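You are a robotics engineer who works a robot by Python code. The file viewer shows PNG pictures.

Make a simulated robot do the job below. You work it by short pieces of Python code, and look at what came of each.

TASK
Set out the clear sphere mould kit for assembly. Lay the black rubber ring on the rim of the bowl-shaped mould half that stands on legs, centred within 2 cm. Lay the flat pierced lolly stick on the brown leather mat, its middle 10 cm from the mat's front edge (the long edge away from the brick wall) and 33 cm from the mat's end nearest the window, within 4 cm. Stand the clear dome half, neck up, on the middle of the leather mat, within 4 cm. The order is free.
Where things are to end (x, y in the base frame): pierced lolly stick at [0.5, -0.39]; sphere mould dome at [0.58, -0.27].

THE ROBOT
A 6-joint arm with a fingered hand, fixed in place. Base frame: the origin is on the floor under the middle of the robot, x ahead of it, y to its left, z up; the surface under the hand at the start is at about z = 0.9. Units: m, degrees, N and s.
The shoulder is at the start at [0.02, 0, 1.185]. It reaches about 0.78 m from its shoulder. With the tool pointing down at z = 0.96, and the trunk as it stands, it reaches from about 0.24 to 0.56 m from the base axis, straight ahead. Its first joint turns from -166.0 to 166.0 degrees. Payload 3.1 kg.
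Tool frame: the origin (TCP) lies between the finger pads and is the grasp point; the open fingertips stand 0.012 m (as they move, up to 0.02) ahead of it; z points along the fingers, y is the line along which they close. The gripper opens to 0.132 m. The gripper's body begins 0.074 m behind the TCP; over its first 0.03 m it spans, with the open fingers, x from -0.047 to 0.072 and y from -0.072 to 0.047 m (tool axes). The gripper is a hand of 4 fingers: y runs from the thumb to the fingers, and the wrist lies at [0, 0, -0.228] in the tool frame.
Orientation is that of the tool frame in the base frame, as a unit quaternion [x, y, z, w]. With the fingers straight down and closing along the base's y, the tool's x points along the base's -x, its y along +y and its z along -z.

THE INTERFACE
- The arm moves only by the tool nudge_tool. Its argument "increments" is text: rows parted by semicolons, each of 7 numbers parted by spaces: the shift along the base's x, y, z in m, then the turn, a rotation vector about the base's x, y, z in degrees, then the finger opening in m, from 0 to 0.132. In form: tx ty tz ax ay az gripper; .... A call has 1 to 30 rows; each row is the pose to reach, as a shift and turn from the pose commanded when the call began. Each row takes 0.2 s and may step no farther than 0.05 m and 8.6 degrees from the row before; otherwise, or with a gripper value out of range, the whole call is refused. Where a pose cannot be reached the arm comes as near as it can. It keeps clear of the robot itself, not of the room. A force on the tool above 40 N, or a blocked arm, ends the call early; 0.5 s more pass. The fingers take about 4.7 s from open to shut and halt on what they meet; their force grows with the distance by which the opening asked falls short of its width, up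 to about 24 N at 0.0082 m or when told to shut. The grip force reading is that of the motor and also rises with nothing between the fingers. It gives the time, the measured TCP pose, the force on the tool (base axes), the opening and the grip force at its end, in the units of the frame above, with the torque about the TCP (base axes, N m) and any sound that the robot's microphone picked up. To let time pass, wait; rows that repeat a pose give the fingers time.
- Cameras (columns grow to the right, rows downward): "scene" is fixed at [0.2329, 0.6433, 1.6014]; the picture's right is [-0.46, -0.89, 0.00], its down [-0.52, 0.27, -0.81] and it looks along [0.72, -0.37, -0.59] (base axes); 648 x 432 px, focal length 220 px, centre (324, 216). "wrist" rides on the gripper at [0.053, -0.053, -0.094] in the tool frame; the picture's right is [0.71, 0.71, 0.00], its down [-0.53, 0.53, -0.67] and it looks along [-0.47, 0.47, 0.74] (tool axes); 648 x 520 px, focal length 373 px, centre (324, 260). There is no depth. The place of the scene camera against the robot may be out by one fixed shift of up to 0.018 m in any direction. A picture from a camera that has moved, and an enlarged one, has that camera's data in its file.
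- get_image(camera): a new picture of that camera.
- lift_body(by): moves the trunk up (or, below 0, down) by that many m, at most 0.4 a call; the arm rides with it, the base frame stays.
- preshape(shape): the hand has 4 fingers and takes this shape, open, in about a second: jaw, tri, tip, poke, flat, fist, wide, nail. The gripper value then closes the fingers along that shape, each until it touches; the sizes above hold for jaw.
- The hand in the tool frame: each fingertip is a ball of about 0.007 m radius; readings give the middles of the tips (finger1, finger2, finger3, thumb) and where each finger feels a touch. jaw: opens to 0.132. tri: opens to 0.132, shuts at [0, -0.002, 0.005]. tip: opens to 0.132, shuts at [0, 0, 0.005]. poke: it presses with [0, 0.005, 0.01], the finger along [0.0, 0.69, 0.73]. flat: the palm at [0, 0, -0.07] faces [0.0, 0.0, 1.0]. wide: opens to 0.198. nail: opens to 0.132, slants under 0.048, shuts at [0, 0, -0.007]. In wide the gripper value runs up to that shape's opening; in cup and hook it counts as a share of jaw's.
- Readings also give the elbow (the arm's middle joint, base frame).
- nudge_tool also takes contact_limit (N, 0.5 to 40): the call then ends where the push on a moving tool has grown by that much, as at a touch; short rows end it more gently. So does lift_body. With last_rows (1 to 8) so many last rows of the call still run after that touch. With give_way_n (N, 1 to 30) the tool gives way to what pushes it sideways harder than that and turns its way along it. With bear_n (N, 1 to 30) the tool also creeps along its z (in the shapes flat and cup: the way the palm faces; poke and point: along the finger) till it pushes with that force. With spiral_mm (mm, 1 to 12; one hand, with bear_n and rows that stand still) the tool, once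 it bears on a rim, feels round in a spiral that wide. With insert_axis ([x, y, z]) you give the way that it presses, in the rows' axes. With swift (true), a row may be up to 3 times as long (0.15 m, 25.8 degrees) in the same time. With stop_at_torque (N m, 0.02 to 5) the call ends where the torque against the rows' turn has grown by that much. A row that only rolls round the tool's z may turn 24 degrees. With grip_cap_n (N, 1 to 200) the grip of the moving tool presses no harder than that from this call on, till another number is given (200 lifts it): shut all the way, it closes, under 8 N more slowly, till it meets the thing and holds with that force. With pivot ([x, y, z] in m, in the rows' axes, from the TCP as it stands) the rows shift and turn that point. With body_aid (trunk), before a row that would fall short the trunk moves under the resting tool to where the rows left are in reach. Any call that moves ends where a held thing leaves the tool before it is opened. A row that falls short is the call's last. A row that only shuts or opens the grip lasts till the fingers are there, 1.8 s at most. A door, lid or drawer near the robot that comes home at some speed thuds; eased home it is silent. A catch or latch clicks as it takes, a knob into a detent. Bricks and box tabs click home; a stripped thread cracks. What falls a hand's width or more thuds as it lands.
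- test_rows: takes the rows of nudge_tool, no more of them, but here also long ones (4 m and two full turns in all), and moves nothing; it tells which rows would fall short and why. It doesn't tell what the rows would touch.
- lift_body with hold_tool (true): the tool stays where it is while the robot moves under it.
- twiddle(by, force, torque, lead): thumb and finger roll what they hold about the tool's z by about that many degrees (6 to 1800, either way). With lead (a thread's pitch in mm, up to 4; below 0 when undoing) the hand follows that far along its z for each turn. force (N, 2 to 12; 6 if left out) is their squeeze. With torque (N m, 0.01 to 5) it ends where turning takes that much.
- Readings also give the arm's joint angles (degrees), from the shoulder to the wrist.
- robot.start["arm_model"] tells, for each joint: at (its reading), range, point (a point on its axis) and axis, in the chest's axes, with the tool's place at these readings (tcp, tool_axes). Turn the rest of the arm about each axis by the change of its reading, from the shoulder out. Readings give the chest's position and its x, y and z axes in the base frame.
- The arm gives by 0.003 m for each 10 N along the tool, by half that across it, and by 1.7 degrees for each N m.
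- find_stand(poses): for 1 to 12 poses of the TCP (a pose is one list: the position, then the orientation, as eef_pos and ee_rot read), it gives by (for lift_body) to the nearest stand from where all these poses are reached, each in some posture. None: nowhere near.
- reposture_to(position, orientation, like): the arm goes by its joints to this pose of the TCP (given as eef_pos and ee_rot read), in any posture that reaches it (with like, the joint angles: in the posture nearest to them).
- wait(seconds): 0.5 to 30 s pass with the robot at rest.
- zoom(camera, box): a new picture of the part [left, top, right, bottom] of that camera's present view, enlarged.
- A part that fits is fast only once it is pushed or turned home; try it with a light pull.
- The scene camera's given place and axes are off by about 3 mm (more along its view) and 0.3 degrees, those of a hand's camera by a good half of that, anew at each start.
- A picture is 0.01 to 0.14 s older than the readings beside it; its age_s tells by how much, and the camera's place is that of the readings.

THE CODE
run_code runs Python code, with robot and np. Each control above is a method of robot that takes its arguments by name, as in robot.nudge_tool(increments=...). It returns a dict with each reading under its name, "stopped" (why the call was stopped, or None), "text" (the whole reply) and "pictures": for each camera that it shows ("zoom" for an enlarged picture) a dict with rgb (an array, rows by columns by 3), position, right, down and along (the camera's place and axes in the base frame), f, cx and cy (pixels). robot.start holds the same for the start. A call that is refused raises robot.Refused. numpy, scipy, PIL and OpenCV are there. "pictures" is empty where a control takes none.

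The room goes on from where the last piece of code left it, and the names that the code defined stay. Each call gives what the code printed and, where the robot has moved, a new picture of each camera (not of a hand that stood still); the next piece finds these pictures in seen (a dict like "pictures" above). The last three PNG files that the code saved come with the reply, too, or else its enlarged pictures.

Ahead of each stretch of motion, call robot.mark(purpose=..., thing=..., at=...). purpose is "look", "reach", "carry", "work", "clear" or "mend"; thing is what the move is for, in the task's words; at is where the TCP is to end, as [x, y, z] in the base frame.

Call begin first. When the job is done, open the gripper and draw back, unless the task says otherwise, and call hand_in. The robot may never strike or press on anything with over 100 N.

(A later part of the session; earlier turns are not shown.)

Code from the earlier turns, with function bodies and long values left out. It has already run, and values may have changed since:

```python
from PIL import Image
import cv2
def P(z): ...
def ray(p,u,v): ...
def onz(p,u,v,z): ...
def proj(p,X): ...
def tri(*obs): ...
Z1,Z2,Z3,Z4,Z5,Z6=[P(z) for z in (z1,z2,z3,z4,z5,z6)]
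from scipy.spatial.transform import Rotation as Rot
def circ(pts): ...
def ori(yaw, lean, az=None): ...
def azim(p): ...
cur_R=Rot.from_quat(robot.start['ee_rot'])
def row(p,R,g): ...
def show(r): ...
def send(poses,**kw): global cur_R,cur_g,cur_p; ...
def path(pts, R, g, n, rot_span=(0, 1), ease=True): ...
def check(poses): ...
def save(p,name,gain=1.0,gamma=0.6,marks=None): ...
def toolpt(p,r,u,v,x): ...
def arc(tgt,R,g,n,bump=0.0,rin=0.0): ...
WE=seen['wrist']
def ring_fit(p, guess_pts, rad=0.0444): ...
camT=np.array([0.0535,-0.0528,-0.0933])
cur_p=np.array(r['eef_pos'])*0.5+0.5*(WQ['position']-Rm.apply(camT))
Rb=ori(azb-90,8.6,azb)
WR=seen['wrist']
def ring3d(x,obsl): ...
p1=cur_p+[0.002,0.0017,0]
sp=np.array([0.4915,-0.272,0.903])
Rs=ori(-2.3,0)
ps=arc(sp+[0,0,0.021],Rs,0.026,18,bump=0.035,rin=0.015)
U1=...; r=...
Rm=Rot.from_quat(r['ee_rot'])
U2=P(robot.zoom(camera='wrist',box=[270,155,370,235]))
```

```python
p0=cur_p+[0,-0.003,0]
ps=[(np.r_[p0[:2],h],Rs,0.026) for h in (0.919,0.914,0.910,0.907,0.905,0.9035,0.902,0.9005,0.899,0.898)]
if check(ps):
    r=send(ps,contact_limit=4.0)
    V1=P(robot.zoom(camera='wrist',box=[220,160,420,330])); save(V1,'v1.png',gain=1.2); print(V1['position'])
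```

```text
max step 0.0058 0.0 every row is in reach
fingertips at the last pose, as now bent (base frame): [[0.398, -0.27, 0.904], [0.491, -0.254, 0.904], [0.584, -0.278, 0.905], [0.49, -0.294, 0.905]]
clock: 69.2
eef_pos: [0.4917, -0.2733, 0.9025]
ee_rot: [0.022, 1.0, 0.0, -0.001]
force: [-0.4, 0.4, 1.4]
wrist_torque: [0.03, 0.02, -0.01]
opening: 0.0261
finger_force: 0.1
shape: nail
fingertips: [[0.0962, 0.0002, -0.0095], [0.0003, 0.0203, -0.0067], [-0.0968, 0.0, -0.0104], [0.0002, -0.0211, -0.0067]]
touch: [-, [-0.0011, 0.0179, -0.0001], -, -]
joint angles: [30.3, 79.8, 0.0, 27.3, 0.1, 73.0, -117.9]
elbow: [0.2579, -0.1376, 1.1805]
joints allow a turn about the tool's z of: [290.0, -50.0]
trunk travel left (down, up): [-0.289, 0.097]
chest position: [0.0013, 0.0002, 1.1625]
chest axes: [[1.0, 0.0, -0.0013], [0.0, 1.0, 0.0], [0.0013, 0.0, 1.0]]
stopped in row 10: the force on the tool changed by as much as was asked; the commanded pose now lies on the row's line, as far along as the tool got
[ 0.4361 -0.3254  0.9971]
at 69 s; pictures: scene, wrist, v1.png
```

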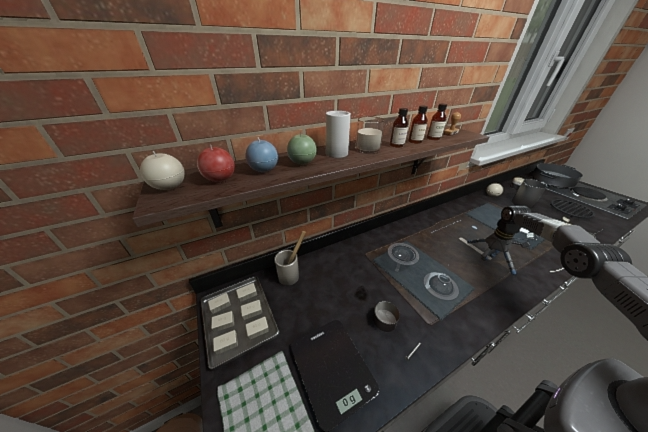

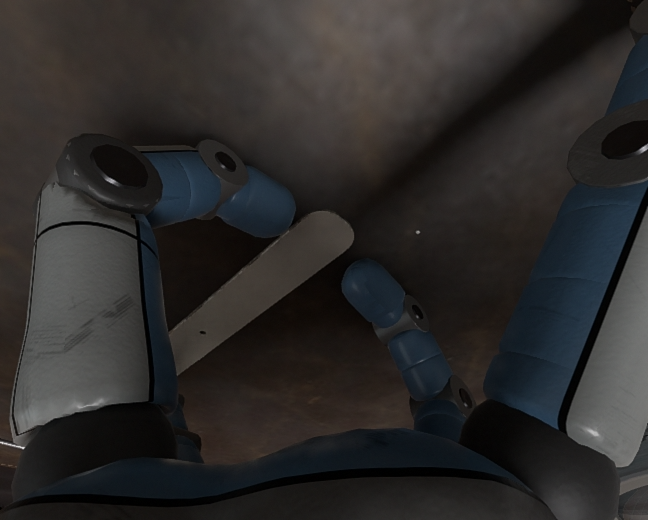

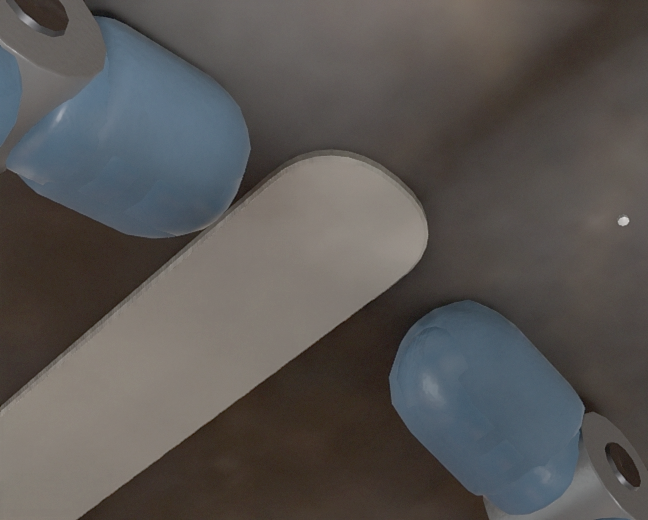

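```python
p0=cur_p.copy()
ps=[(p0+[0,0,-0.0008],cur_R,0.026)]+[(p0+[0,0,-h],cur_R,0.009) for h in (0.001,0.0012,0.0016,0.002,0.002)]
r=send(ps,grip_cap_n=5)
V2=P(robot.zoom(camera='wrist',box=[220,160,420,330])); save(V2,'v2.png',gain=1.2); print(V2['position'])
V3=P(robot.zoom(camera='scene',box=[445,215,526,269])); save(V3,'v3.png')
```

```text
clock: 71.1
eef_pos: [0.4897, -0.2745, 0.9022]
ee_rot: [0.022, 1.0, -0.001, -0.002]
force: [0.4, 0.8, 5.9]
wrist_torque: [-0.01, 0.03, -0.05]
opening: 0.0148
finger_force: 4.9
shape: nail
fingertips: [[0.0915, -0.001, -0.0053], [0.0004, 0.0134, -0.0074], [-0.093, -0.0001, -0.0086], [-0.0002, -0.0146, -0.0068]]
touch: [[0.0916, 0.0, -0.0002], [-0.0017, 0.0091, -0.0018], [-0.0939, 0.0001, -0.0028], [-0.0009, -0.009, -0.0015]]
joint angles: [30.4, 79.6, 0.0, 27.9, 0.0, 72.7, -118.0]
elbow: [0.2549, -0.142, 1.182]
joints allow a turn about the tool's z of: [290.0, -50.0]
trunk travel left (down, up): [-0.289, 0.097]
chest position: [0.0009, 0.0005, 1.1626]
chest axes: [[1.0, 0.0, -0.001], [0.0, 1.0, -0.0003], [0.001, 0.0003, 1.0]]
[ 0.436  -0.3265  0.997 ]
at 71 s; pictures: scene, wrist, v2.png, v3.png
```

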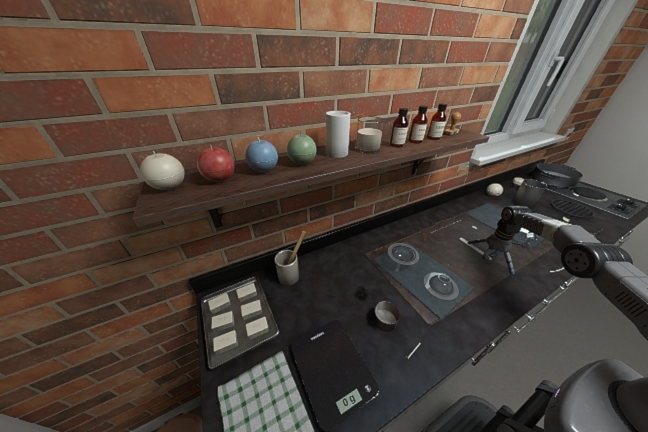

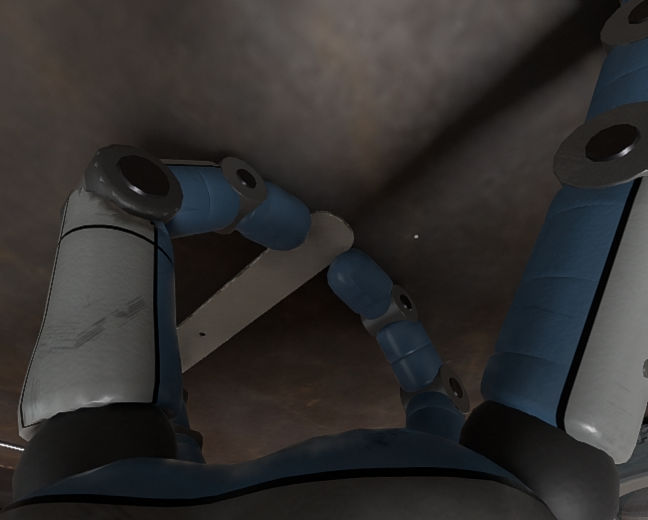

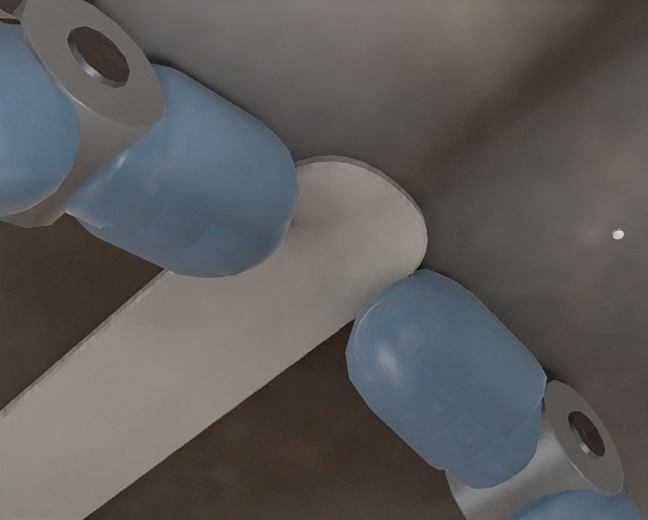

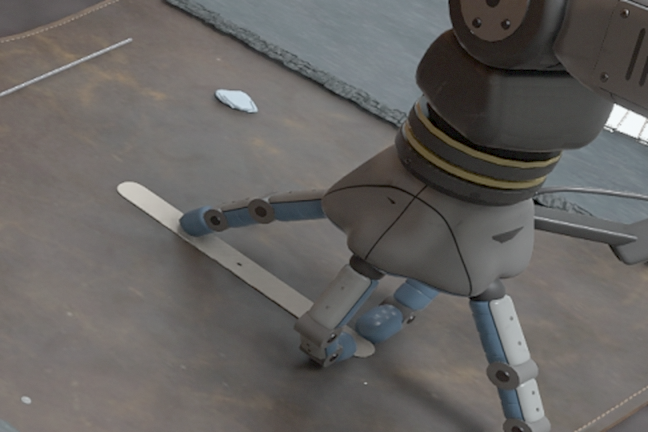

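```python
robot.mark(purpose='carry',thing='pierced lolly stick',at=[0.436,-0.364,0.905])
p0=cur_p.copy()
ps=[(p0+[0,0,h],cur_R,0.009) for h in (0.004,0.010,0.018,0.024)]
r=send(ps)
V4=P(robot.zoom(camera='wrist',box=[170,160,420,390])); save(V4,'v4.png',gain=1.2); print(V4['position'])
V5=P(robot.zoom(camera='scene',box=[445,215,526,269])); save(V5,'v5.png')
```

```text
clock: 72.4
eef_pos: [0.4907, -0.2757, 0.9262]
ee_rot: [0.022, 1.0, 0.0, -0.002]
force: [-0.3, -0.3, -0.1]
wrist_torque: [0.03, -0.01, 0.0]
opening: 0.0146
finger_force: 4.6
shape: nail
fingertips: [[0.082, 0.0005, 0.0005], [0.0004, 0.0134, -0.0074], [-0.0806, 0.0004, 0.0012], [-0.0002, -0.0146, -0.0068]]
touch: [-, [-0.0011, 0.0076, -0.0025], -, [-0.0009, -0.01, -0.0028]]
joint angles: [30.4, 76.4, 0.0, 29.4, 0.0, 74.4, -118.0]
elbow: [0.2569, -0.138, 1.1958]
joints allow a turn about the tool's z of: [290.0, -50.0]
trunk travel left (down, up): [-0.289, 0.097]
chest position: [0.0014, 0.0001, 1.1626]
chest axes: [[1.0, 0.0, -0.0015], [0.0, 1.0, 0.0001], [0.0015, -0.0001, 1.0]]
[ 0.4362 -0.3271  1.0189]
at 72 s; pictures: scene, wrist, v4.png, v5.png
```

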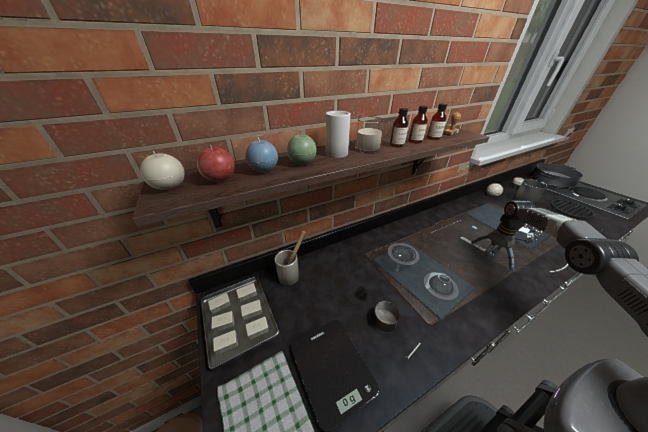

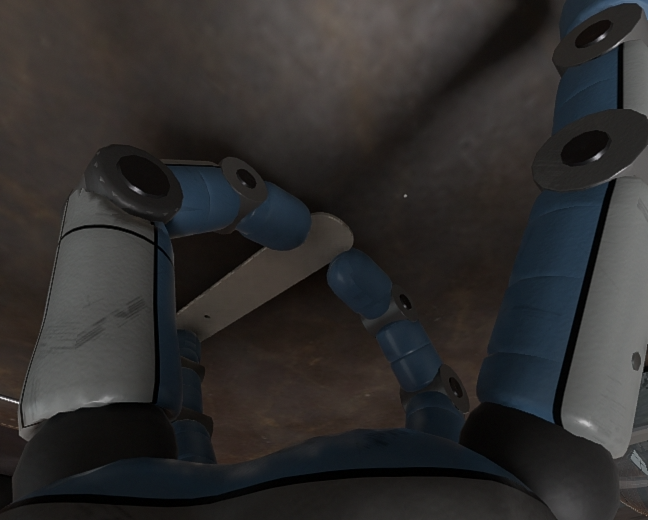

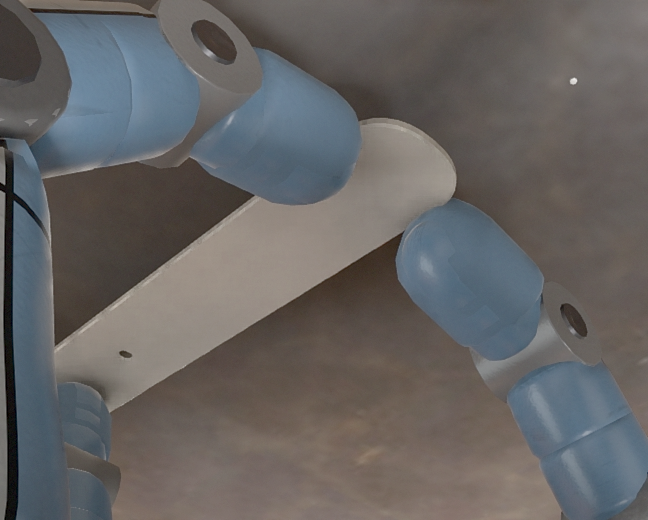

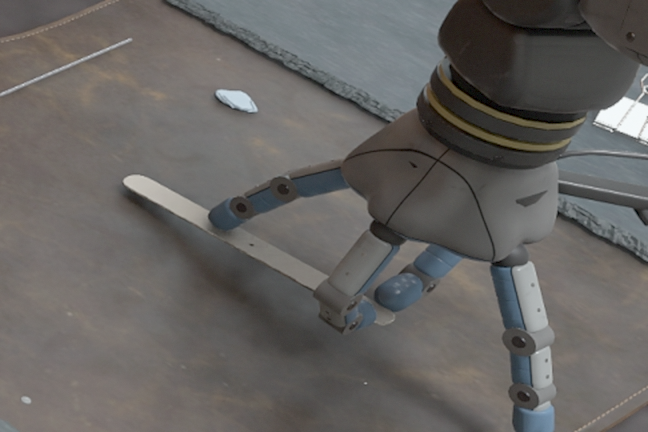

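```python
cur_p=np.array([0.4905,-0.2757,0.9258])
Rt=ori(-20,2.5,-20); pt=np.array([0.4383,-0.3658,0.9098])
ps=path([cur_p+[-0.004,-0.008,0.014],pt+[0.0,0.002,0.035],pt+[0,0,0.008]],Rt,0.009,11,rot_span=(0,0.9))+[(pt+[0,0,h],Rt,0.009) for h in (0.004,0.0015,0)]
if check(ps):
    r=send(ps)
    X1=P(robot.zoom(camera='scene',box=[465,210,546,264])); save(X1,'x1.png')
    if not r['stopped']:
        robot.mark(purpose='clear',thing='pierced lolly stick',at=(pt+[0,0,0.035]).round(3).tolist())
        ps=[(pt,Rt,0.028)]*3+[(pt+[-0.05*h,0.05*h,h],Rt,0.028) for h in (0.004,0.012,0.024,0.036)]
        if check(ps): r=send(ps)
        X2=P(robot.zoom(camera='scene',box=[465,210,546,264])); save(X2,'x2.png')
```

```text
max step 0.0137 2.39 every row is in reach
fingertips at the last pose, as now bent (base frame): [[0.362, -0.336, 0.904], [0.443, -0.352, 0.915], [0.514, -0.392, 0.911], [0.433, -0.377, 0.915]]
clock: 75.5
eef_pos: [0.4384, -0.3648, 0.9089]
ee_rot: [0.175, 0.984, -0.004, 0.022]
force: [1.8, -0.4, 6.1]
wrist_torque: [-0.01, 0.02, -0.03]
opening: 0.0142
finger_force: 4.8
shape: nail
fingertips: [[0.0814, 0.0, 0.002], [0.0004, 0.0134, -0.0074], [-0.0806, 0.0004, 0.0012], [-0.0002, -0.0146, -0.0068]]
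touch: [[0.0806, 0.0004, 0.006], [-0.0011, 0.0078, -0.0009], [-0.0809, 0.0005, 0.0059], [-0.0003, -0.0108, -0.0009]]
joint angles: [41.5, 79.0, 0.0, 27.5, 1.0, 71.0, -111.7]
elbow: [0.2302, -0.1836, 1.1849]
joints allow a turn about the tool's z of: [280.0, -60.0]
trunk travel left (down, up): [-0.289, 0.097]
chest position: [0.0009, 0.0001, 1.1635]
chest axes: [[1.0, 0.0, -0.0009], [0.0, 1.0, 0.0], [0.0009, 0.0, 1.0]]
max step 0.012 0 every row is in reach
fingertips at the last pose, as now bent (base frame): [[0.361, -0.335, 0.94], [0.441, -0.35, 0.951], [0.513, -0.39, 0.947], [0.431, -0.376, 0.951]]
clock: 78.9
eef_pos: [0.4367, -0.3622, 0.9437]
ee_rot: [0.175, 0.984, -0.004, 0.022]
force: [1.0, 0.8, 0.7]
wrist_torque: [0.01, -0.02, -0.02]
opening: 0.0276
finger_force: 0.1
shape: nail
fingertips: [[0.094, -0.0002, -0.0066], [-0.0001, 0.0211, -0.0054], [-0.0956, -0.0003, -0.0091], [0.0003, -0.0211, -0.0073]]
joint angles: [41.4, 72.5, 0.0, 33.0, 1.0, 72.0, -111.6]
elbow: [0.2228, -0.1815, 1.2123]
joints allow a turn about the tool's z of: [280.0, -60.0]
trunk travel left (down, up): [-0.289, 0.097]
chest position: [0.0013, -0.0001, 1.1635]
chest axes: [[1.0, 0.0, -0.0012], [0.0, 1.0, 0.0002], [0.0012, -0.0002, 1.0]]
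at 79 s; pictures: scene, wrist, x1.png, x2.png
```

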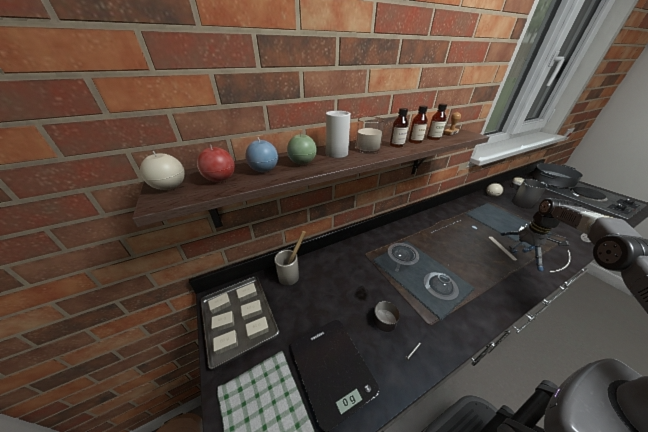

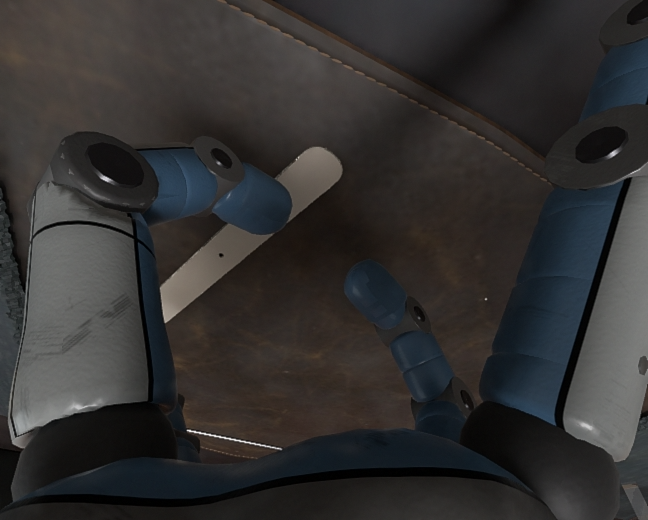

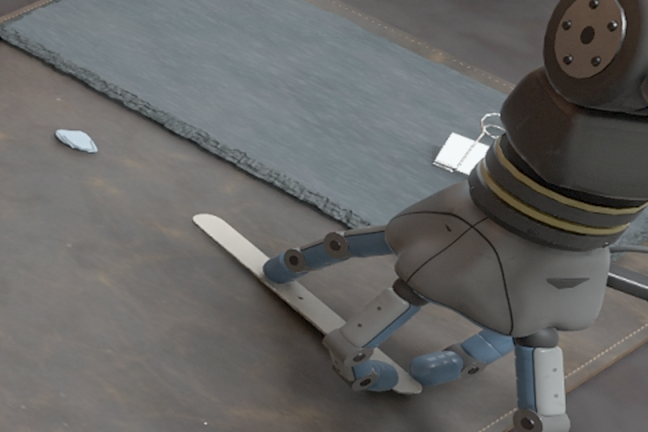

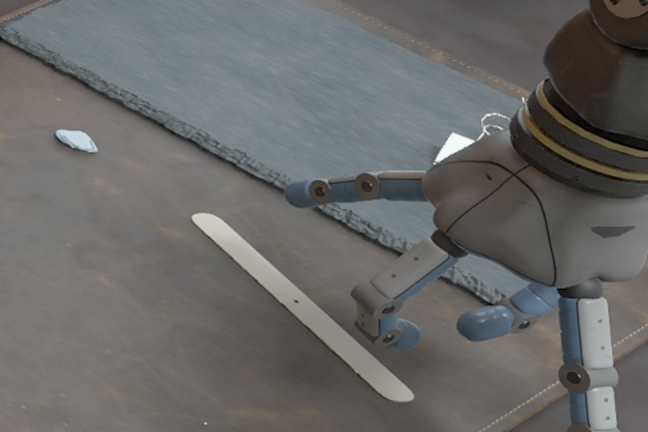

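```python
WX=seen['wrist']
print('stick',onz(WX,221,255.5,0.9045).round(4),onz(X2,296.5,301.5,0.905).round(4))
fe=[(160,0),(153,35),(135,70),(105,96),(70,108),(35,111),(0,107)]
fr=[(171,0),(172,40),(160,85),(135,120),(100,139),(55,146),(0,138)]
fs=[(294,275),(305,246),(335,231),(365,229),(450,266),(478,305),(485,338),(472,365),(440,378),(395,375),(345,353),(308,314)]
for z in (0.912,0.915,0.918,0.921): print(z,circ([onz(WE,u,v,z) for u,v in fe]),circ([onz(WR,u,v,z) for u,v in fr]),circ([onz(Z2,u,v,z) for u,v in fs]))
Y1=P(robot.zoom(camera='scene',box=[414,266,468,304])); save(Y1,'y1.png',gain=1.3)
Y2=dict(Z3); im=cv2.resize(Z3['rgb'][50:270,255:520],None,fx=3,fy=3,interpolation=cv2.INTER_CUBIC)[::-1,::-1]; Image.fromarray((255*np.clip(im/255*1.5,0,1)**0.7).astype(np.uint8)).save('y2.png')
for z in (0.955,0.96,0.965): print(z,onz(Z2,407.5,261,z).round(4),onz(Z3,398,218,z).round(4))
```

```text
stick [ 0.5009 -0.3906  0.9045] [ 0.4975 -0.3927  0.905 ]
0.912 (array([0.4779, 0.0327, 0.0634]), np.float64(0.0001)) (array([0.4786, 0.0327, 0.0628]), np.float64(0.0002)) (array([0.4828, 0.026 , 0.0607]), np.float64(0.0008))
0.915 (array([0.4785, 0.0342, 0.0623]), np.float64(0.0001)) (array([0.4793, 0.0345, 0.0617]), np.float64(0.0002)) (array([0.4818, 0.0287, 0.0605]), np.float64(0.0008))
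0.918 (array([0.4791, 0.0358, 0.0612]), np.float64(0.0001)) (array([0.48  , 0.0363, 0.0605]), np.float64(0.0001)) (array([0.4807, 0.0314, 0.0602]), np.float64(0.0008))
0.921 (array([0.4797, 0.0373, 0.0601]), np.float64(0.0001)) (array([0.4808, 0.038 , 0.0593]), np.float64(0.0001)) (array([0.4796, 0.0341, 0.0599]), np.float64(0.0008))
0.955 [0.4821 0.0273 0.955 ] [0.4867 0.0342 0.955 ]
0.96 [0.4802 0.0321 0.96  ] [0.4837 0.0292 0.96  ]
0.965 [0.4782 0.0369 0.965 ] [0.4807 0.0243 0.965 ]
at 79 s; pictures: y1.png, y2.png
```

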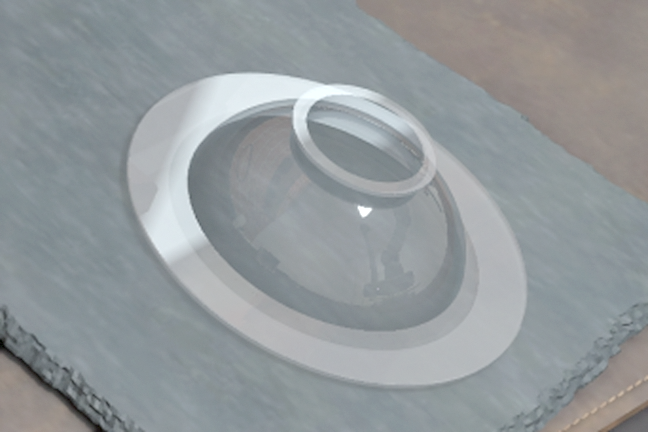

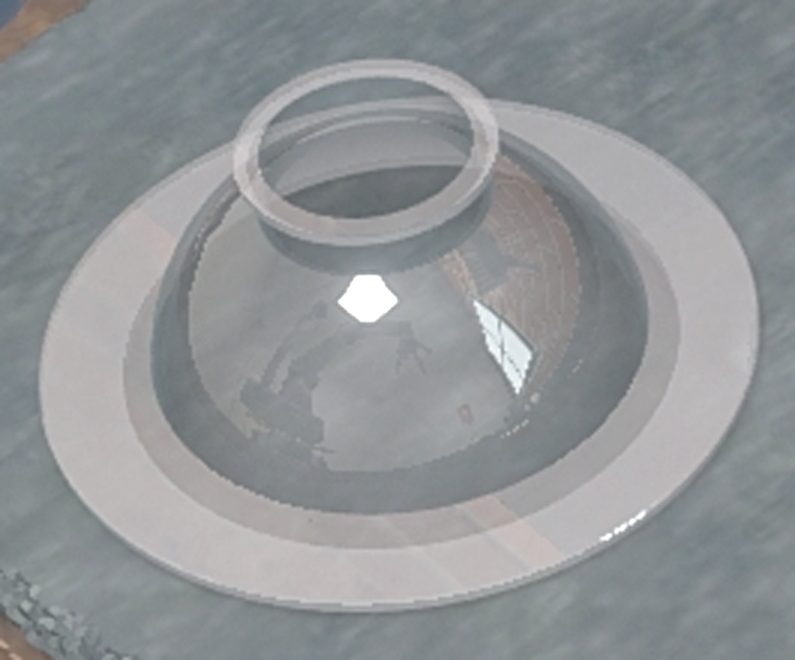

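```python
neck=np.array([0.481,0.035,0.955]); azd=azim(neck); Rn=ori(azd,20,azd)
gp=neck-Rn.apply([0,0,0.005])
robot.mark(purpose='reach',thing='sphere mould dome',at=gp.round(3).tolist())
r=robot.preshape(shape='tip'); cur_g=0.132
Rm=Rot.from_quat(r['ee_rot']); cur_p=0.5*np.array(r['eef_pos'])+0.5*(WX['position']-Rm.apply(camT)); print(cur_p)
ps=path([cur_p+[0.005,0.05,0.07],gp+[-0.005,-0.03,0.10],gp+[0,0,0.028]],Rn,0.062,17,rot_span=(0,0.95))
print(np.array([q[0] for q in ps]).round(3)[::2])
if check(ps):
    r=send(ps)
    AA1=P(robot.zoom(camera='wrist',box=[190,60,490,330])); save(AA1,'aa1.png',gain=1.2)
    AA3=P(robot.zoom(camera='scene',box=[395,240,494,306])); save(AA3,'aa3.png')
```

```text
[ 0.43650336 -0.3628938   0.94447261]
[[ 0.437 -0.355  0.953]
 [ 0.44  -0.324  0.974]
 [ 0.445 -0.275  0.994]
 [ 0.452 -0.215  1.01 ]
 [ 0.459 -0.15   1.02 ]
 [ 0.465 -0.086  1.024]
 [ 0.472 -0.028  1.02 ]
 [ 0.477  0.015  1.007]
 [ 0.479  0.035  0.988]]
max step 0.0334 2.46 every row is in reach
fingertips at the last pose, as now bent (base frame): [[0.389, 0.028, 0.962], [0.476, 0.105, 0.982], [0.566, 0.042, 1.029], [0.487, -0.035, 0.983]]
clock: 83.7
eef_pos: [0.4795, 0.0362, 0.988]
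ee_rot: [-0.04, 0.984, 0.006, 0.173]
force: [0.5, -0.3, 0.1]
wrist_torque: [0.03, -0.01, 0.0]
opening: 0.0628
finger_force: 0.2
shape: tip
fingertips: [[0.0962, 0.0, -0.0109], [-0.0001, 0.0386, 0.0048], [-0.0934, 0.0003, -0.0065], [0.0005, -0.0376, 0.005]]
joint angles: [-4.5, 31.9, 0.0, 105.4, -0.2, 22.7, -89.8]
elbow: [0.1911, 0.0123, 1.3791]
joints allow a turn about the tool's z of: [260.0, -80.0]
trunk travel left (down, up): [-0.289, 0.097]
chest position: [0.0018, 0.0016, 1.1635]
chest axes: [[1.0, 0.0, -0.0012], [0.0, 1.0, -0.0008], [0.0012, 0.0008, 1.0]]
at 84 s; pictures: scene, wrist, aa1.png, aa3.png
```

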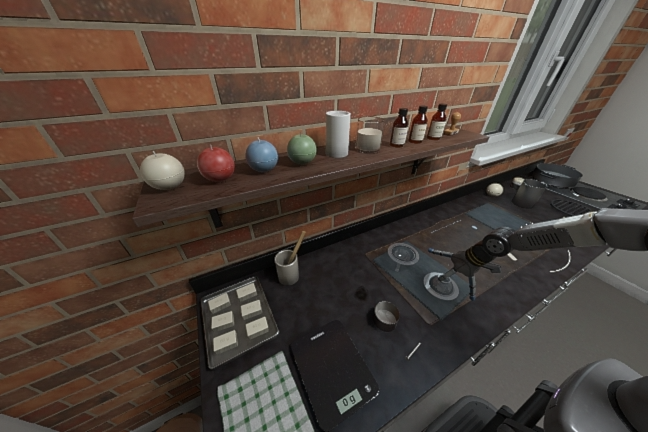

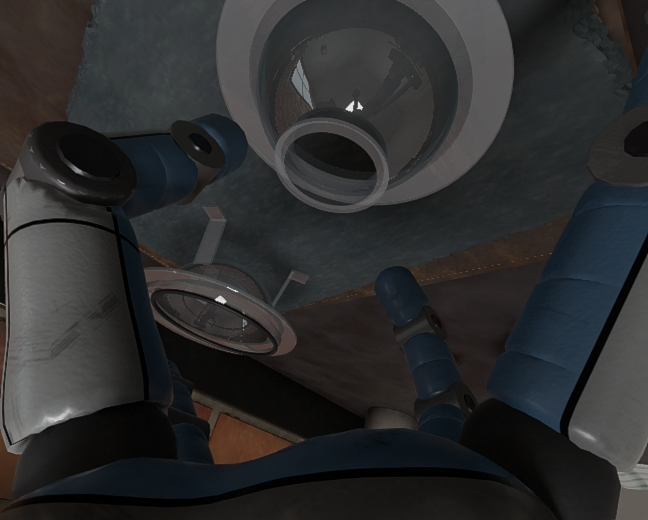

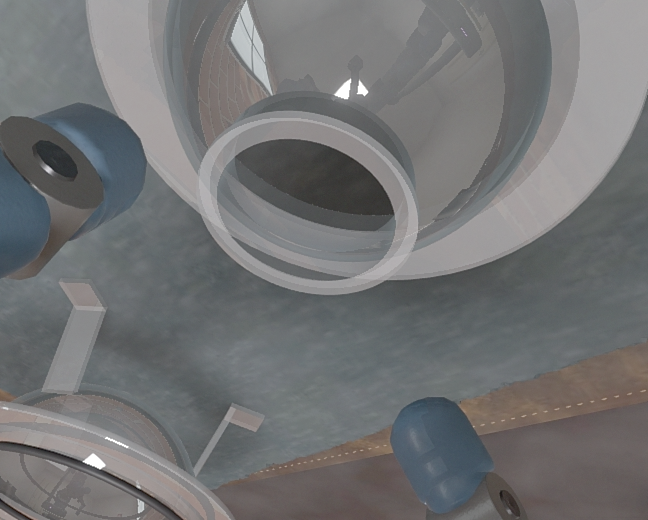

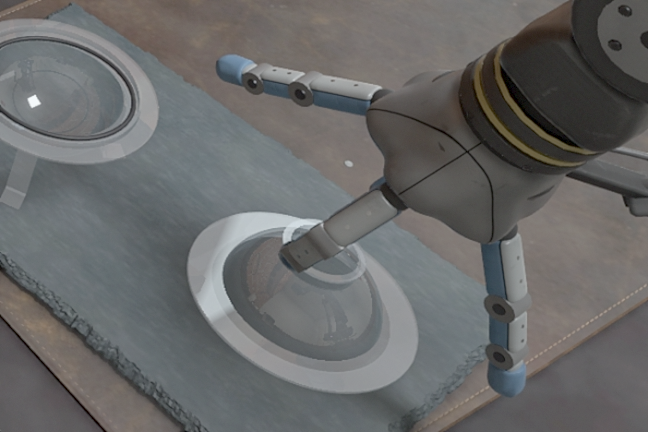

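```python
WA=seen['wrist']; rA=r; Rm=Rot.from_quat(r['ee_rot'])
nk=[(199,185),(212,148),(245,123),(290,117),(340,127),(385,158),(412,198),(416,235),(398,269),(365,288),(325,294),(280,287),(235,260),(207,222)]
fl=[(88,20),(103,85),(125,125),(170,188),(420,279),(480,268),(540,238),(595,188),(635,120)]
for z in (0.957,0.959,0.961,0.963): print('neck',z,circ([onz(AA1,u,v,z) for u,v in nk]))
for z in (0.914,0.916,0.918,0.920): print('flange',z,circ([onz(AA1,u,v,z) for u,v in fl]))
for z in (0.949,0.951,0.953): print('neck base',z,circ([onz(AA1,u,v,z) for u,v in [(245,112),(270,96),(300,91),(340,98),(378,119),(405,152),(415,185)]]))
print(WA['position']-Rm.apply(camT),cur_p)
```

```text
neck 0.957 (array([0.4848, 0.0331, 0.0217]), np.float64(0.0003))
neck 0.959 (array([0.4832, 0.032 , 0.0213]), np.float64(0.0003))
neck 0.961 (array([0.4816, 0.0309, 0.0209]), np.float64(0.0003))
neck 0.963 (array([0.48  , 0.0298, 0.0205]), np.float64(0.0003))
flange 0.914 (array([0.4854, 0.0336, 0.0618]), np.float64(0.0003))
flange 0.916 (array([0.4843, 0.0328, 0.061 ]), np.float64(0.0003))
flange 0.918 (array([0.4831, 0.032 , 0.0601]), np.float64(0.0003))
flange 0.92 (array([0.482 , 0.0313, 0.0593]), np.float64(0.0003))
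neck base 0.949 (array([0.4829, 0.0316, 0.0192]), np.float64(0.0001))
neck base 0.951 (array([0.4815, 0.0306, 0.0188]), np.float64(0.0001))
neck base 0.953 (array([0.48  , 0.0296, 0.0185]), np.float64(0.0001))
[0.47998519 0.03572178 0.98932893] [0.47929528 0.03486441 0.98769846]
at 84 s; pictures: none, as the robot has not moved
```

```python
neck=np.array([0.4818,0.0335,0.9545]); gp=neck-Rn.apply([0,0,0.005])
ps=path([gp+[0,0,0.012],gp],Rn,0.054,6)+[(gp,Rn,0.054)]+[(gp,Rn,0.028)]*3
if check(ps):
    r=send(ps,grip_cap_n=6)
    AB1=P(robot.zoom(camera='wrist',box=[190,100,490,370])); save(AB1,'ab1.png',gain=1.2)
    AB3=P(robot.zoom(camera='scene',box=[405,250,495,310])); save(AB3,'ab3.png')
```

```text
max step 0.0061 0.0 every row is in reach
fingertips at the last pose, as now bent (base frame): [[0.387, 0.027, 0.936], [0.479, 0.072, 0.954], [0.566, 0.04, 0.998], [0.485, -0.004, 0.954]]
clock: 87.5
eef_pos: [0.4805, 0.0328, 0.9604]
ee_rot: [-0.04, 0.984, 0.006, 0.173]
force: [0.4, 0.3, -0.2]
mean force: [-0.04, 0.13, 0.08]
wrist_torque: [0.01, 0.02, -0.02]
opening: 0.0375
finger_force: 6.5
shape: tip
fingertips: [[0.0829, 0.0001, 0.001], [0.0003, 0.0253, 0.0044], [-0.0769, 0.0009, 0.0032], [0.0002, -0.0249, 0.005]]
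touch: [-, [0.0011, 0.0193, 0.0047], -, [-0.0013, -0.0219, 0.0055]]
joint angles: [-4.1, 36.0, 0.0, 105.6, 0.3, 18.4, -90.7]
elbow: [0.2083, 0.014, 1.3675]
joints allow a turn about the tool's z of: [260.0, -80.0]
trunk travel left (down, up): [-0.289, 0.097]
chest position: [0.0019, 0.0016, 1.1635]
chest axes: [[1.0, 0.0, -0.0013], [0.0, 1.0, -0.0008], [0.0013, 0.0008, 1.0]]
at 87 s; pictures: scene, wrist, ab1.png, ab3.png
```

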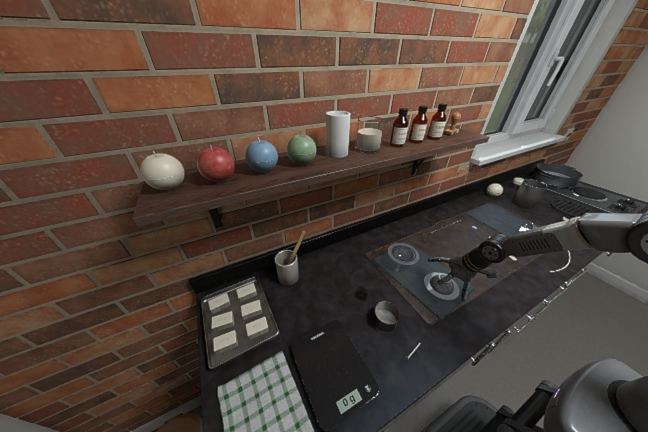

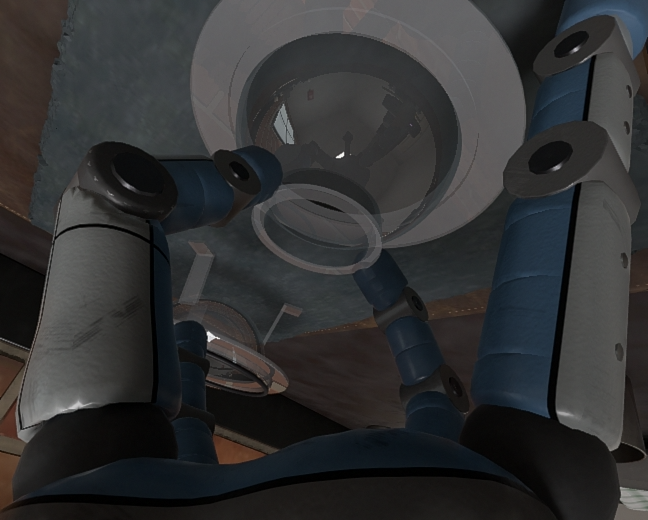

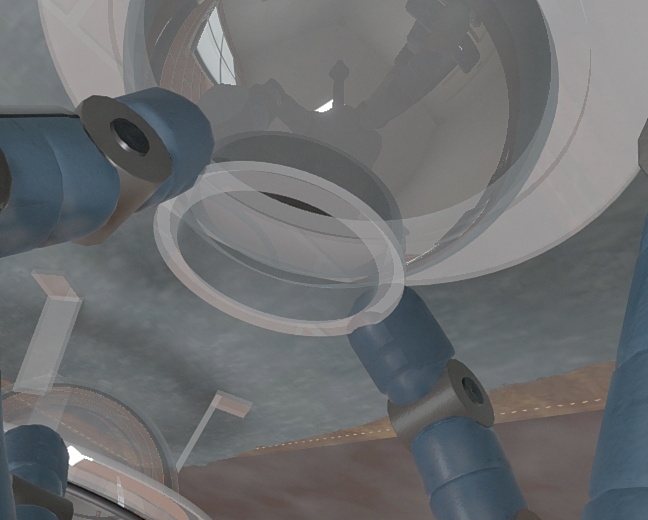

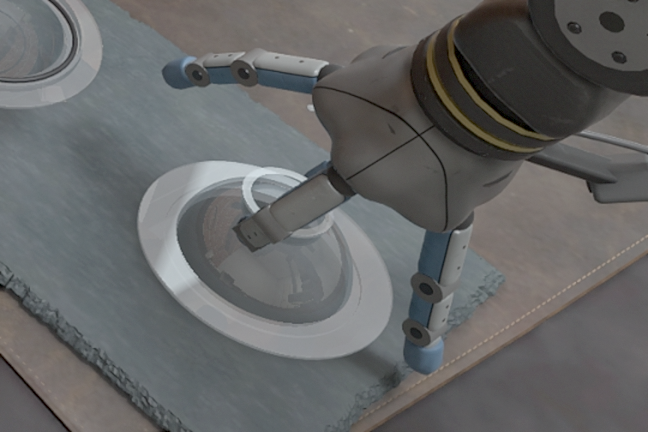

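```python
nT=np.array([0.579,-0.27,0.9445]); azt=azim(nT); Rn2=ori(azt,20,azt); tp=nT-Rn2.apply([0,0,0.005])
robot.mark(purpose='carry',thing='sphere mould dome',at=tp.round(3).tolist())
p0=cur_p.copy(); first=[(p0+[0,0,h],Rn,0.028) for h in (0.004,0.011)]
cur_p=first[-1][0]
ps=first+path([cur_p+[0,0,0.045],tp+[-0.002,0.004,0.075],tp+[0,0,0.010]],Rn2,0.028,17,rot_span=(0.04,0.96))
cur_p=p0
print(np.array([q[0] for q in ps]).round(3))
if check(ps):
    r=send(ps)
    AC3=P(robot.zoom(camera='scene',box=[435,205,525,265])); save(AC3,'ac3.png')
```

```text
[[ 0.48   0.033  0.963]
 [ 0.48   0.033  0.97 ]
 [ 0.481  0.03   0.978]
 [ 0.485  0.019  0.986]
 [ 0.489  0.004  0.992]
 [ 0.495 -0.014  0.997]
 [ 0.502 -0.035  1.001]
 [ 0.509 -0.058  1.003]
 [ 0.517 -0.083  1.005]
 [ 0.525 -0.108  1.006]
 [ 0.533 -0.133  1.006]
 [ 0.542 -0.158  1.004]
 [ 0.549 -0.183  1.002]
 [ 0.557 -0.206  0.998]
 [ 0.563 -0.226  0.993]
 [ 0.569 -0.244  0.986]
 [ 0.574 -0.258  0.978]
 [ 0.577 -0.267  0.968]
 [ 0.577 -0.269  0.959]]
max step 0.0268 2.55 every row is in reach
fingertips at the last pose, as now bent (base frame): [[0.508, -0.235, 0.93], [0.59, -0.247, 0.954], [0.644, -0.301, 0.983], [0.568, -0.292, 0.954]]
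clock: 92.4
eef_pos: [0.5777, -0.2686, 0.9587]
ee_rot: [0.218, 0.96, -0.04, 0.168]
force: [0.1, 0.2, -0.6]
wrist_torque: [0.02, -0.02, -0.01]
opening: 0.0376
finger_force: 6.3
shape: tip
fingertips: [[0.0828, 0.0, 0.0009], [0.0003, 0.0253, 0.0044], [-0.0753, 0.0002, 0.0036], [0.0002, -0.0249, 0.005]]
touch: [-, [0.0007, 0.0203, 0.0057], -, [-0.0009, -0.0209, 0.0052]]
joint angles: [25.8, 71.5, 0.0, 35.0, -0.1, 53.4, -90.2]
elbow: [0.2654, -0.1185, 1.2194]
joints allow a turn about the tool's z of: [260.0, -80.0]
trunk travel left (down, up): [-0.289, 0.097]
chest position: [0.0016, -0.0017, 1.1625]
chest axes: [[1.0, 0.0, -0.0016], [0.0, 1.0, 0.0], [0.0016, 0.0, 1.0]]
at 92 s; pictures: scene, wrist, ac3.png
```

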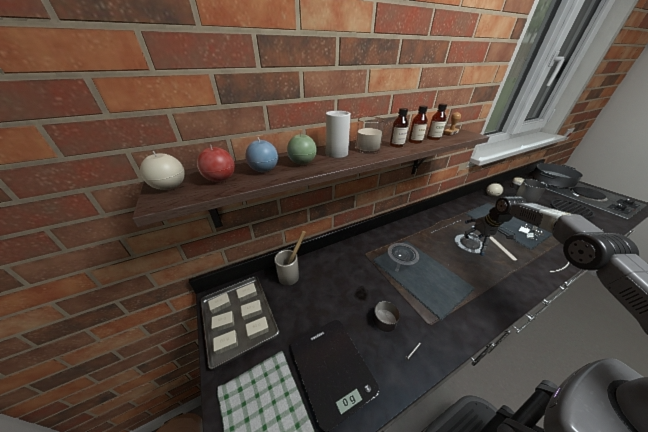

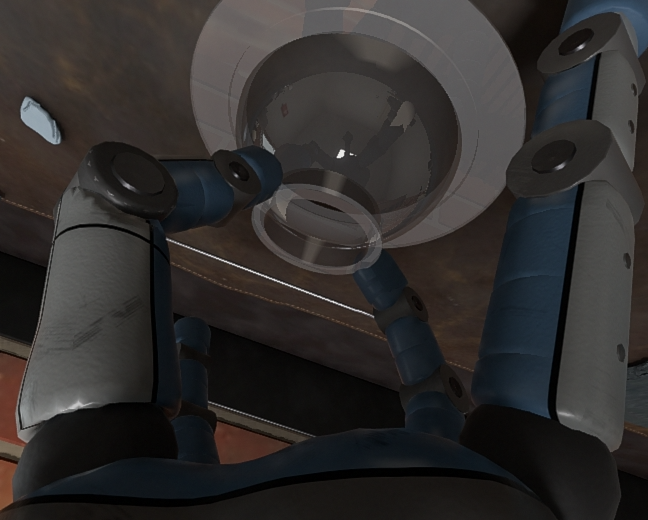

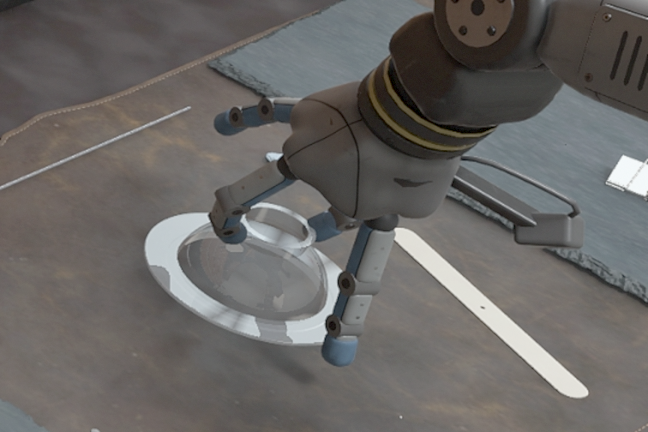

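```python
p0=cur_p.copy()
ps=[(np.r_[p0[:2],h],Rn2,0.028) for h in (0.956,0.9535,0.9515,0.950,0.9485,0.947,0.9455,0.944,0.9425,0.941)]
if check(ps): r=send(ps,contact_limit=2.0)
```

```text
max step 0.0032 0.0 every row is in reach
fingertips at the last pose, as now bent (base frame): [[0.508, -0.235, 0.912], [0.59, -0.247, 0.936], [0.642, -0.3, 0.963], [0.568, -0.292, 0.936]]
clock: 94.4
eef_pos: [0.5782, -0.2678, 0.9497]
ee_rot: [0.218, 0.96, -0.04, 0.168]
force: [-0.9, -0.4, 1.2]
wrist_torque: [0.01, -0.01, 0.01]
opening: 0.0376
finger_force: 5.7
shape: tip
fingertips: [[0.0828, 0.0, 0.0009], [0.0003, 0.0253, 0.0044], [-0.0753, 0.0002, 0.0036], [0.0002, -0.0249, 0.005]]
touch: [-, [0.0009, 0.0199, 0.005], -, [-0.0011, -0.0206, 0.0045]]
joint angles: [25.7, 72.3, 0.0, 35.3, -0.1, 52.2, -90.1]
elbow: [0.2675, -0.1188, 1.2154]
joints allow a turn about the tool's z of: [260.0, -80.0]
trunk travel left (down, up): [-0.289, 0.097]
chest position: [0.0014, -0.0016, 1.1625]
chest axes: [[1.0, 0.0, -0.0014], [0.0, 1.0, -0.0001], [0.0014, 0.0001, 1.0]]
stopped in row 7: the force on the tool changed by as much as was asked; the commanded pose now lies on the row's line, as far along as the tool got
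at 94 s; pictures: scene, wrist
```

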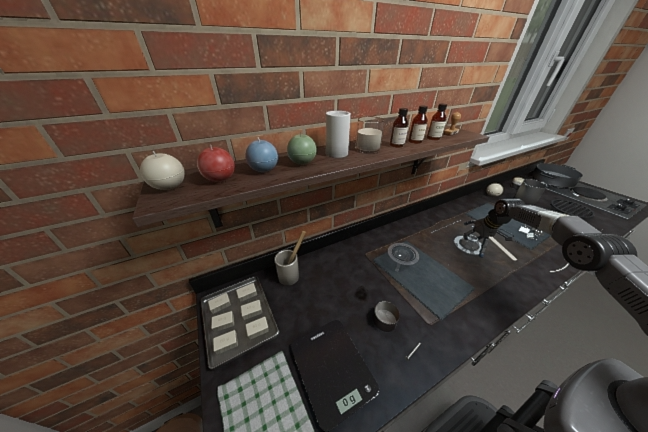

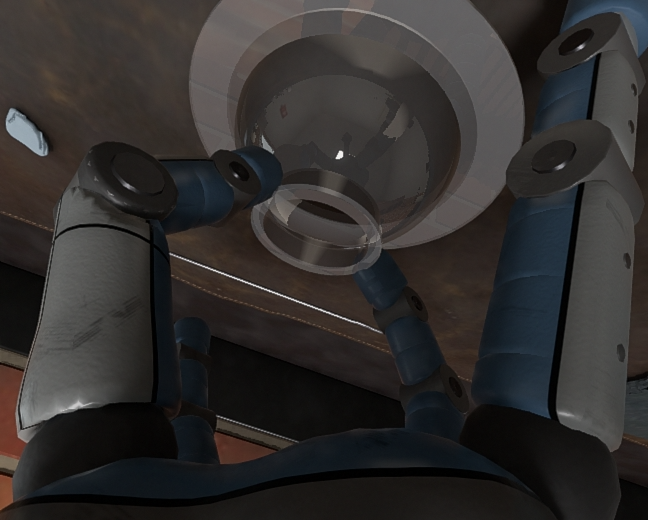

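```python
p0=cur_p.copy(); pe=np.array([0.43,-0.25,1.13])
robot.mark(purpose='clear',thing='sphere mould dome',at=pe.tolist())
ps=path([p0+[-0.018,0.008,0.10],pe],ori(-25,8,-28),0.132,14,rot_span=(0.25,1))
ps=[(p0,Rn2,0.060)]*2+[(q[0],q[1],0.070 if i<2 else 0.132) for i,q in enumerate(ps)]
if check(ps):
    r=send(ps)
    ZF=P(robot.zoom(camera='scene',box=[360,190,560,330])); save(ZF,'zf.png',gamma=0.7)
    ZG=P(robot.zoom(camera='scene',box=[440,210,530,270])); save(ZG,'zg.png',gamma=0.7)
    ZH=P(robot.zoom(camera='scene',box=[375,232,435,274])); save(ZH,'zh.png',gamma=0.7)
```

```text
max step 0.0227 1.51 every row is in reach
fingertips at the last pose, as now bent (base frame): [[0.355, -0.216, 1.116], [0.441, -0.229, 1.123], [0.497, -0.283, 1.135], [0.419, -0.274, 1.124]]
clock: 98.8
eef_pos: [0.4306, -0.2508, 1.1287]
ee_rot: [0.216, 0.974, -0.017, 0.069]
force: [0.2, 0.3, -0.6]
wrist_torque: [-0.02, -0.02, 0.05]
opening: 0.1305
finger_force: 0.0
shape: tip
fingertips: [[0.0956, 0.0002, -0.0091], [-0.0001, 0.073, 0.0042], [-0.0952, 0.0004, -0.0079], [-0.0005, -0.072, 0.0047]]
joint angles: [31.8, 32.6, 0.0, 69.2, 0.8, 70.1, -96.9]
elbow: [0.169, -0.0937, 1.3768]
joints allow a turn about the tool's z of: [270.0, -70.0]
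trunk travel left (down, up): [-0.289, 0.097]
chest position: [0.0025, -0.0005, 1.1639]
chest axes: [[1.0, 0.0, -0.0011], [0.0, 1.0, -0.0001], [0.0011, 0.0001, 1.0]]
at 99 s; pictures: scene, wrist, zf.png, zg.png, zh.png
```

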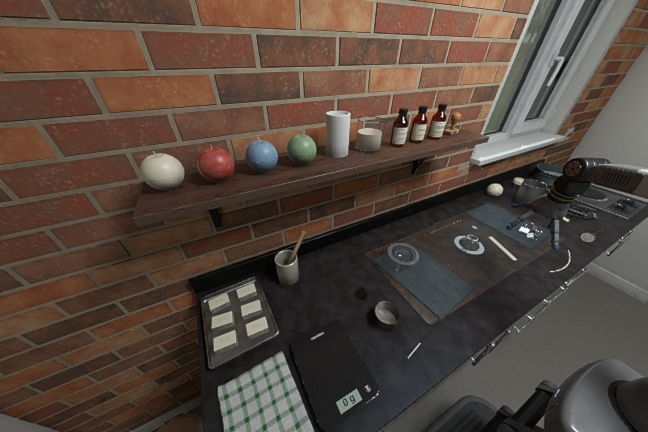

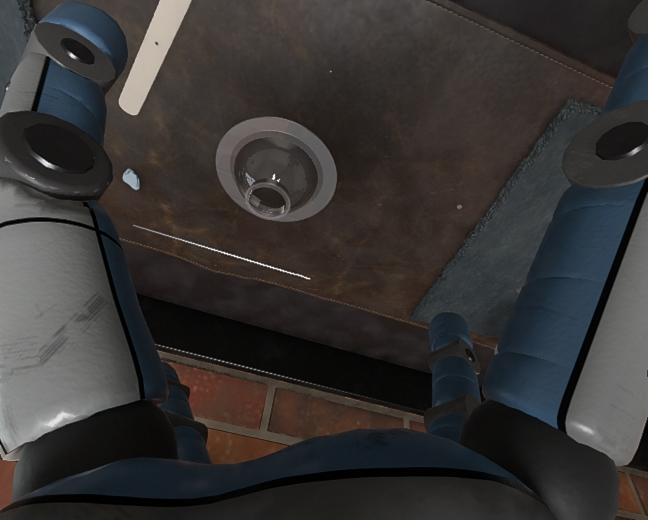

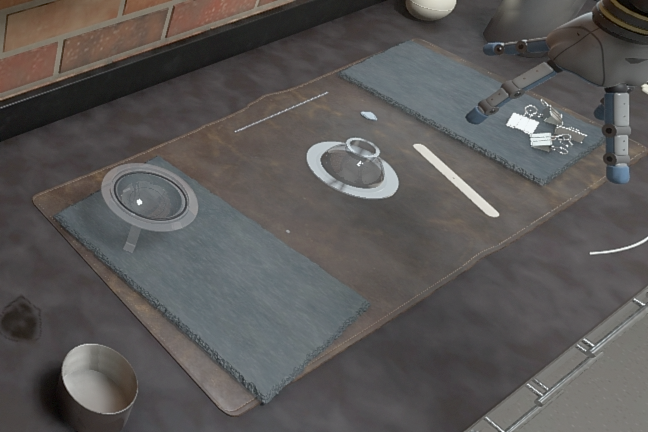

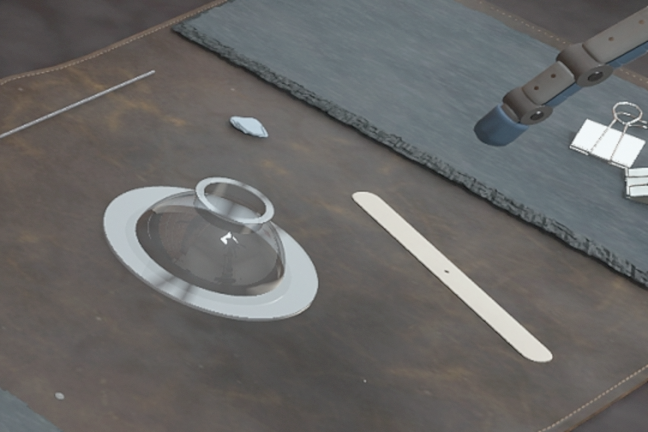

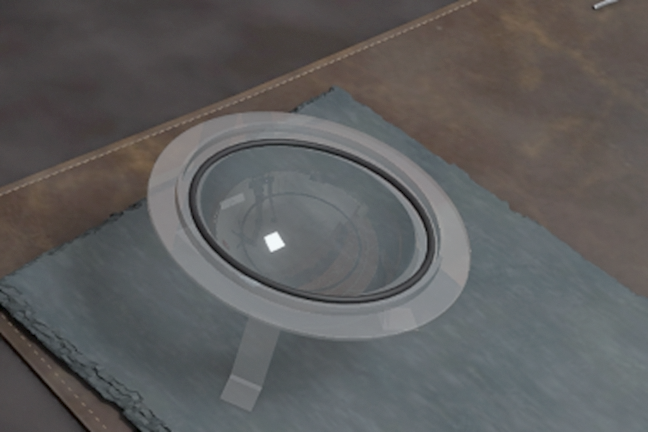

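```python
WF=seen['wrist']
print('stick',tri((ZG,446.5,271.5),(WF,156.5,43.5)))
print('dome neck',tri((ZG,234.5,200),(WF,267.5,201)))
print('ring',onz(ZH,312,221,0.973).round(4),'rim',onz(ZH,309,225,0.9714).round(4))
```

```text
stick (array([ 0.4967, -0.3884,  0.9078]), [0.0003, 0.0003])
dome neck (array([ 0.5756, -0.2716,  0.9519]), [0.0002, 0.0002])
ring [0.6301 0.0847 0.973 ] rim [0.63   0.0858 0.9714]
at 99 s; pictures: none, as the robot has not moved
```

Request:
hand_in()

```text
Handed in.
```

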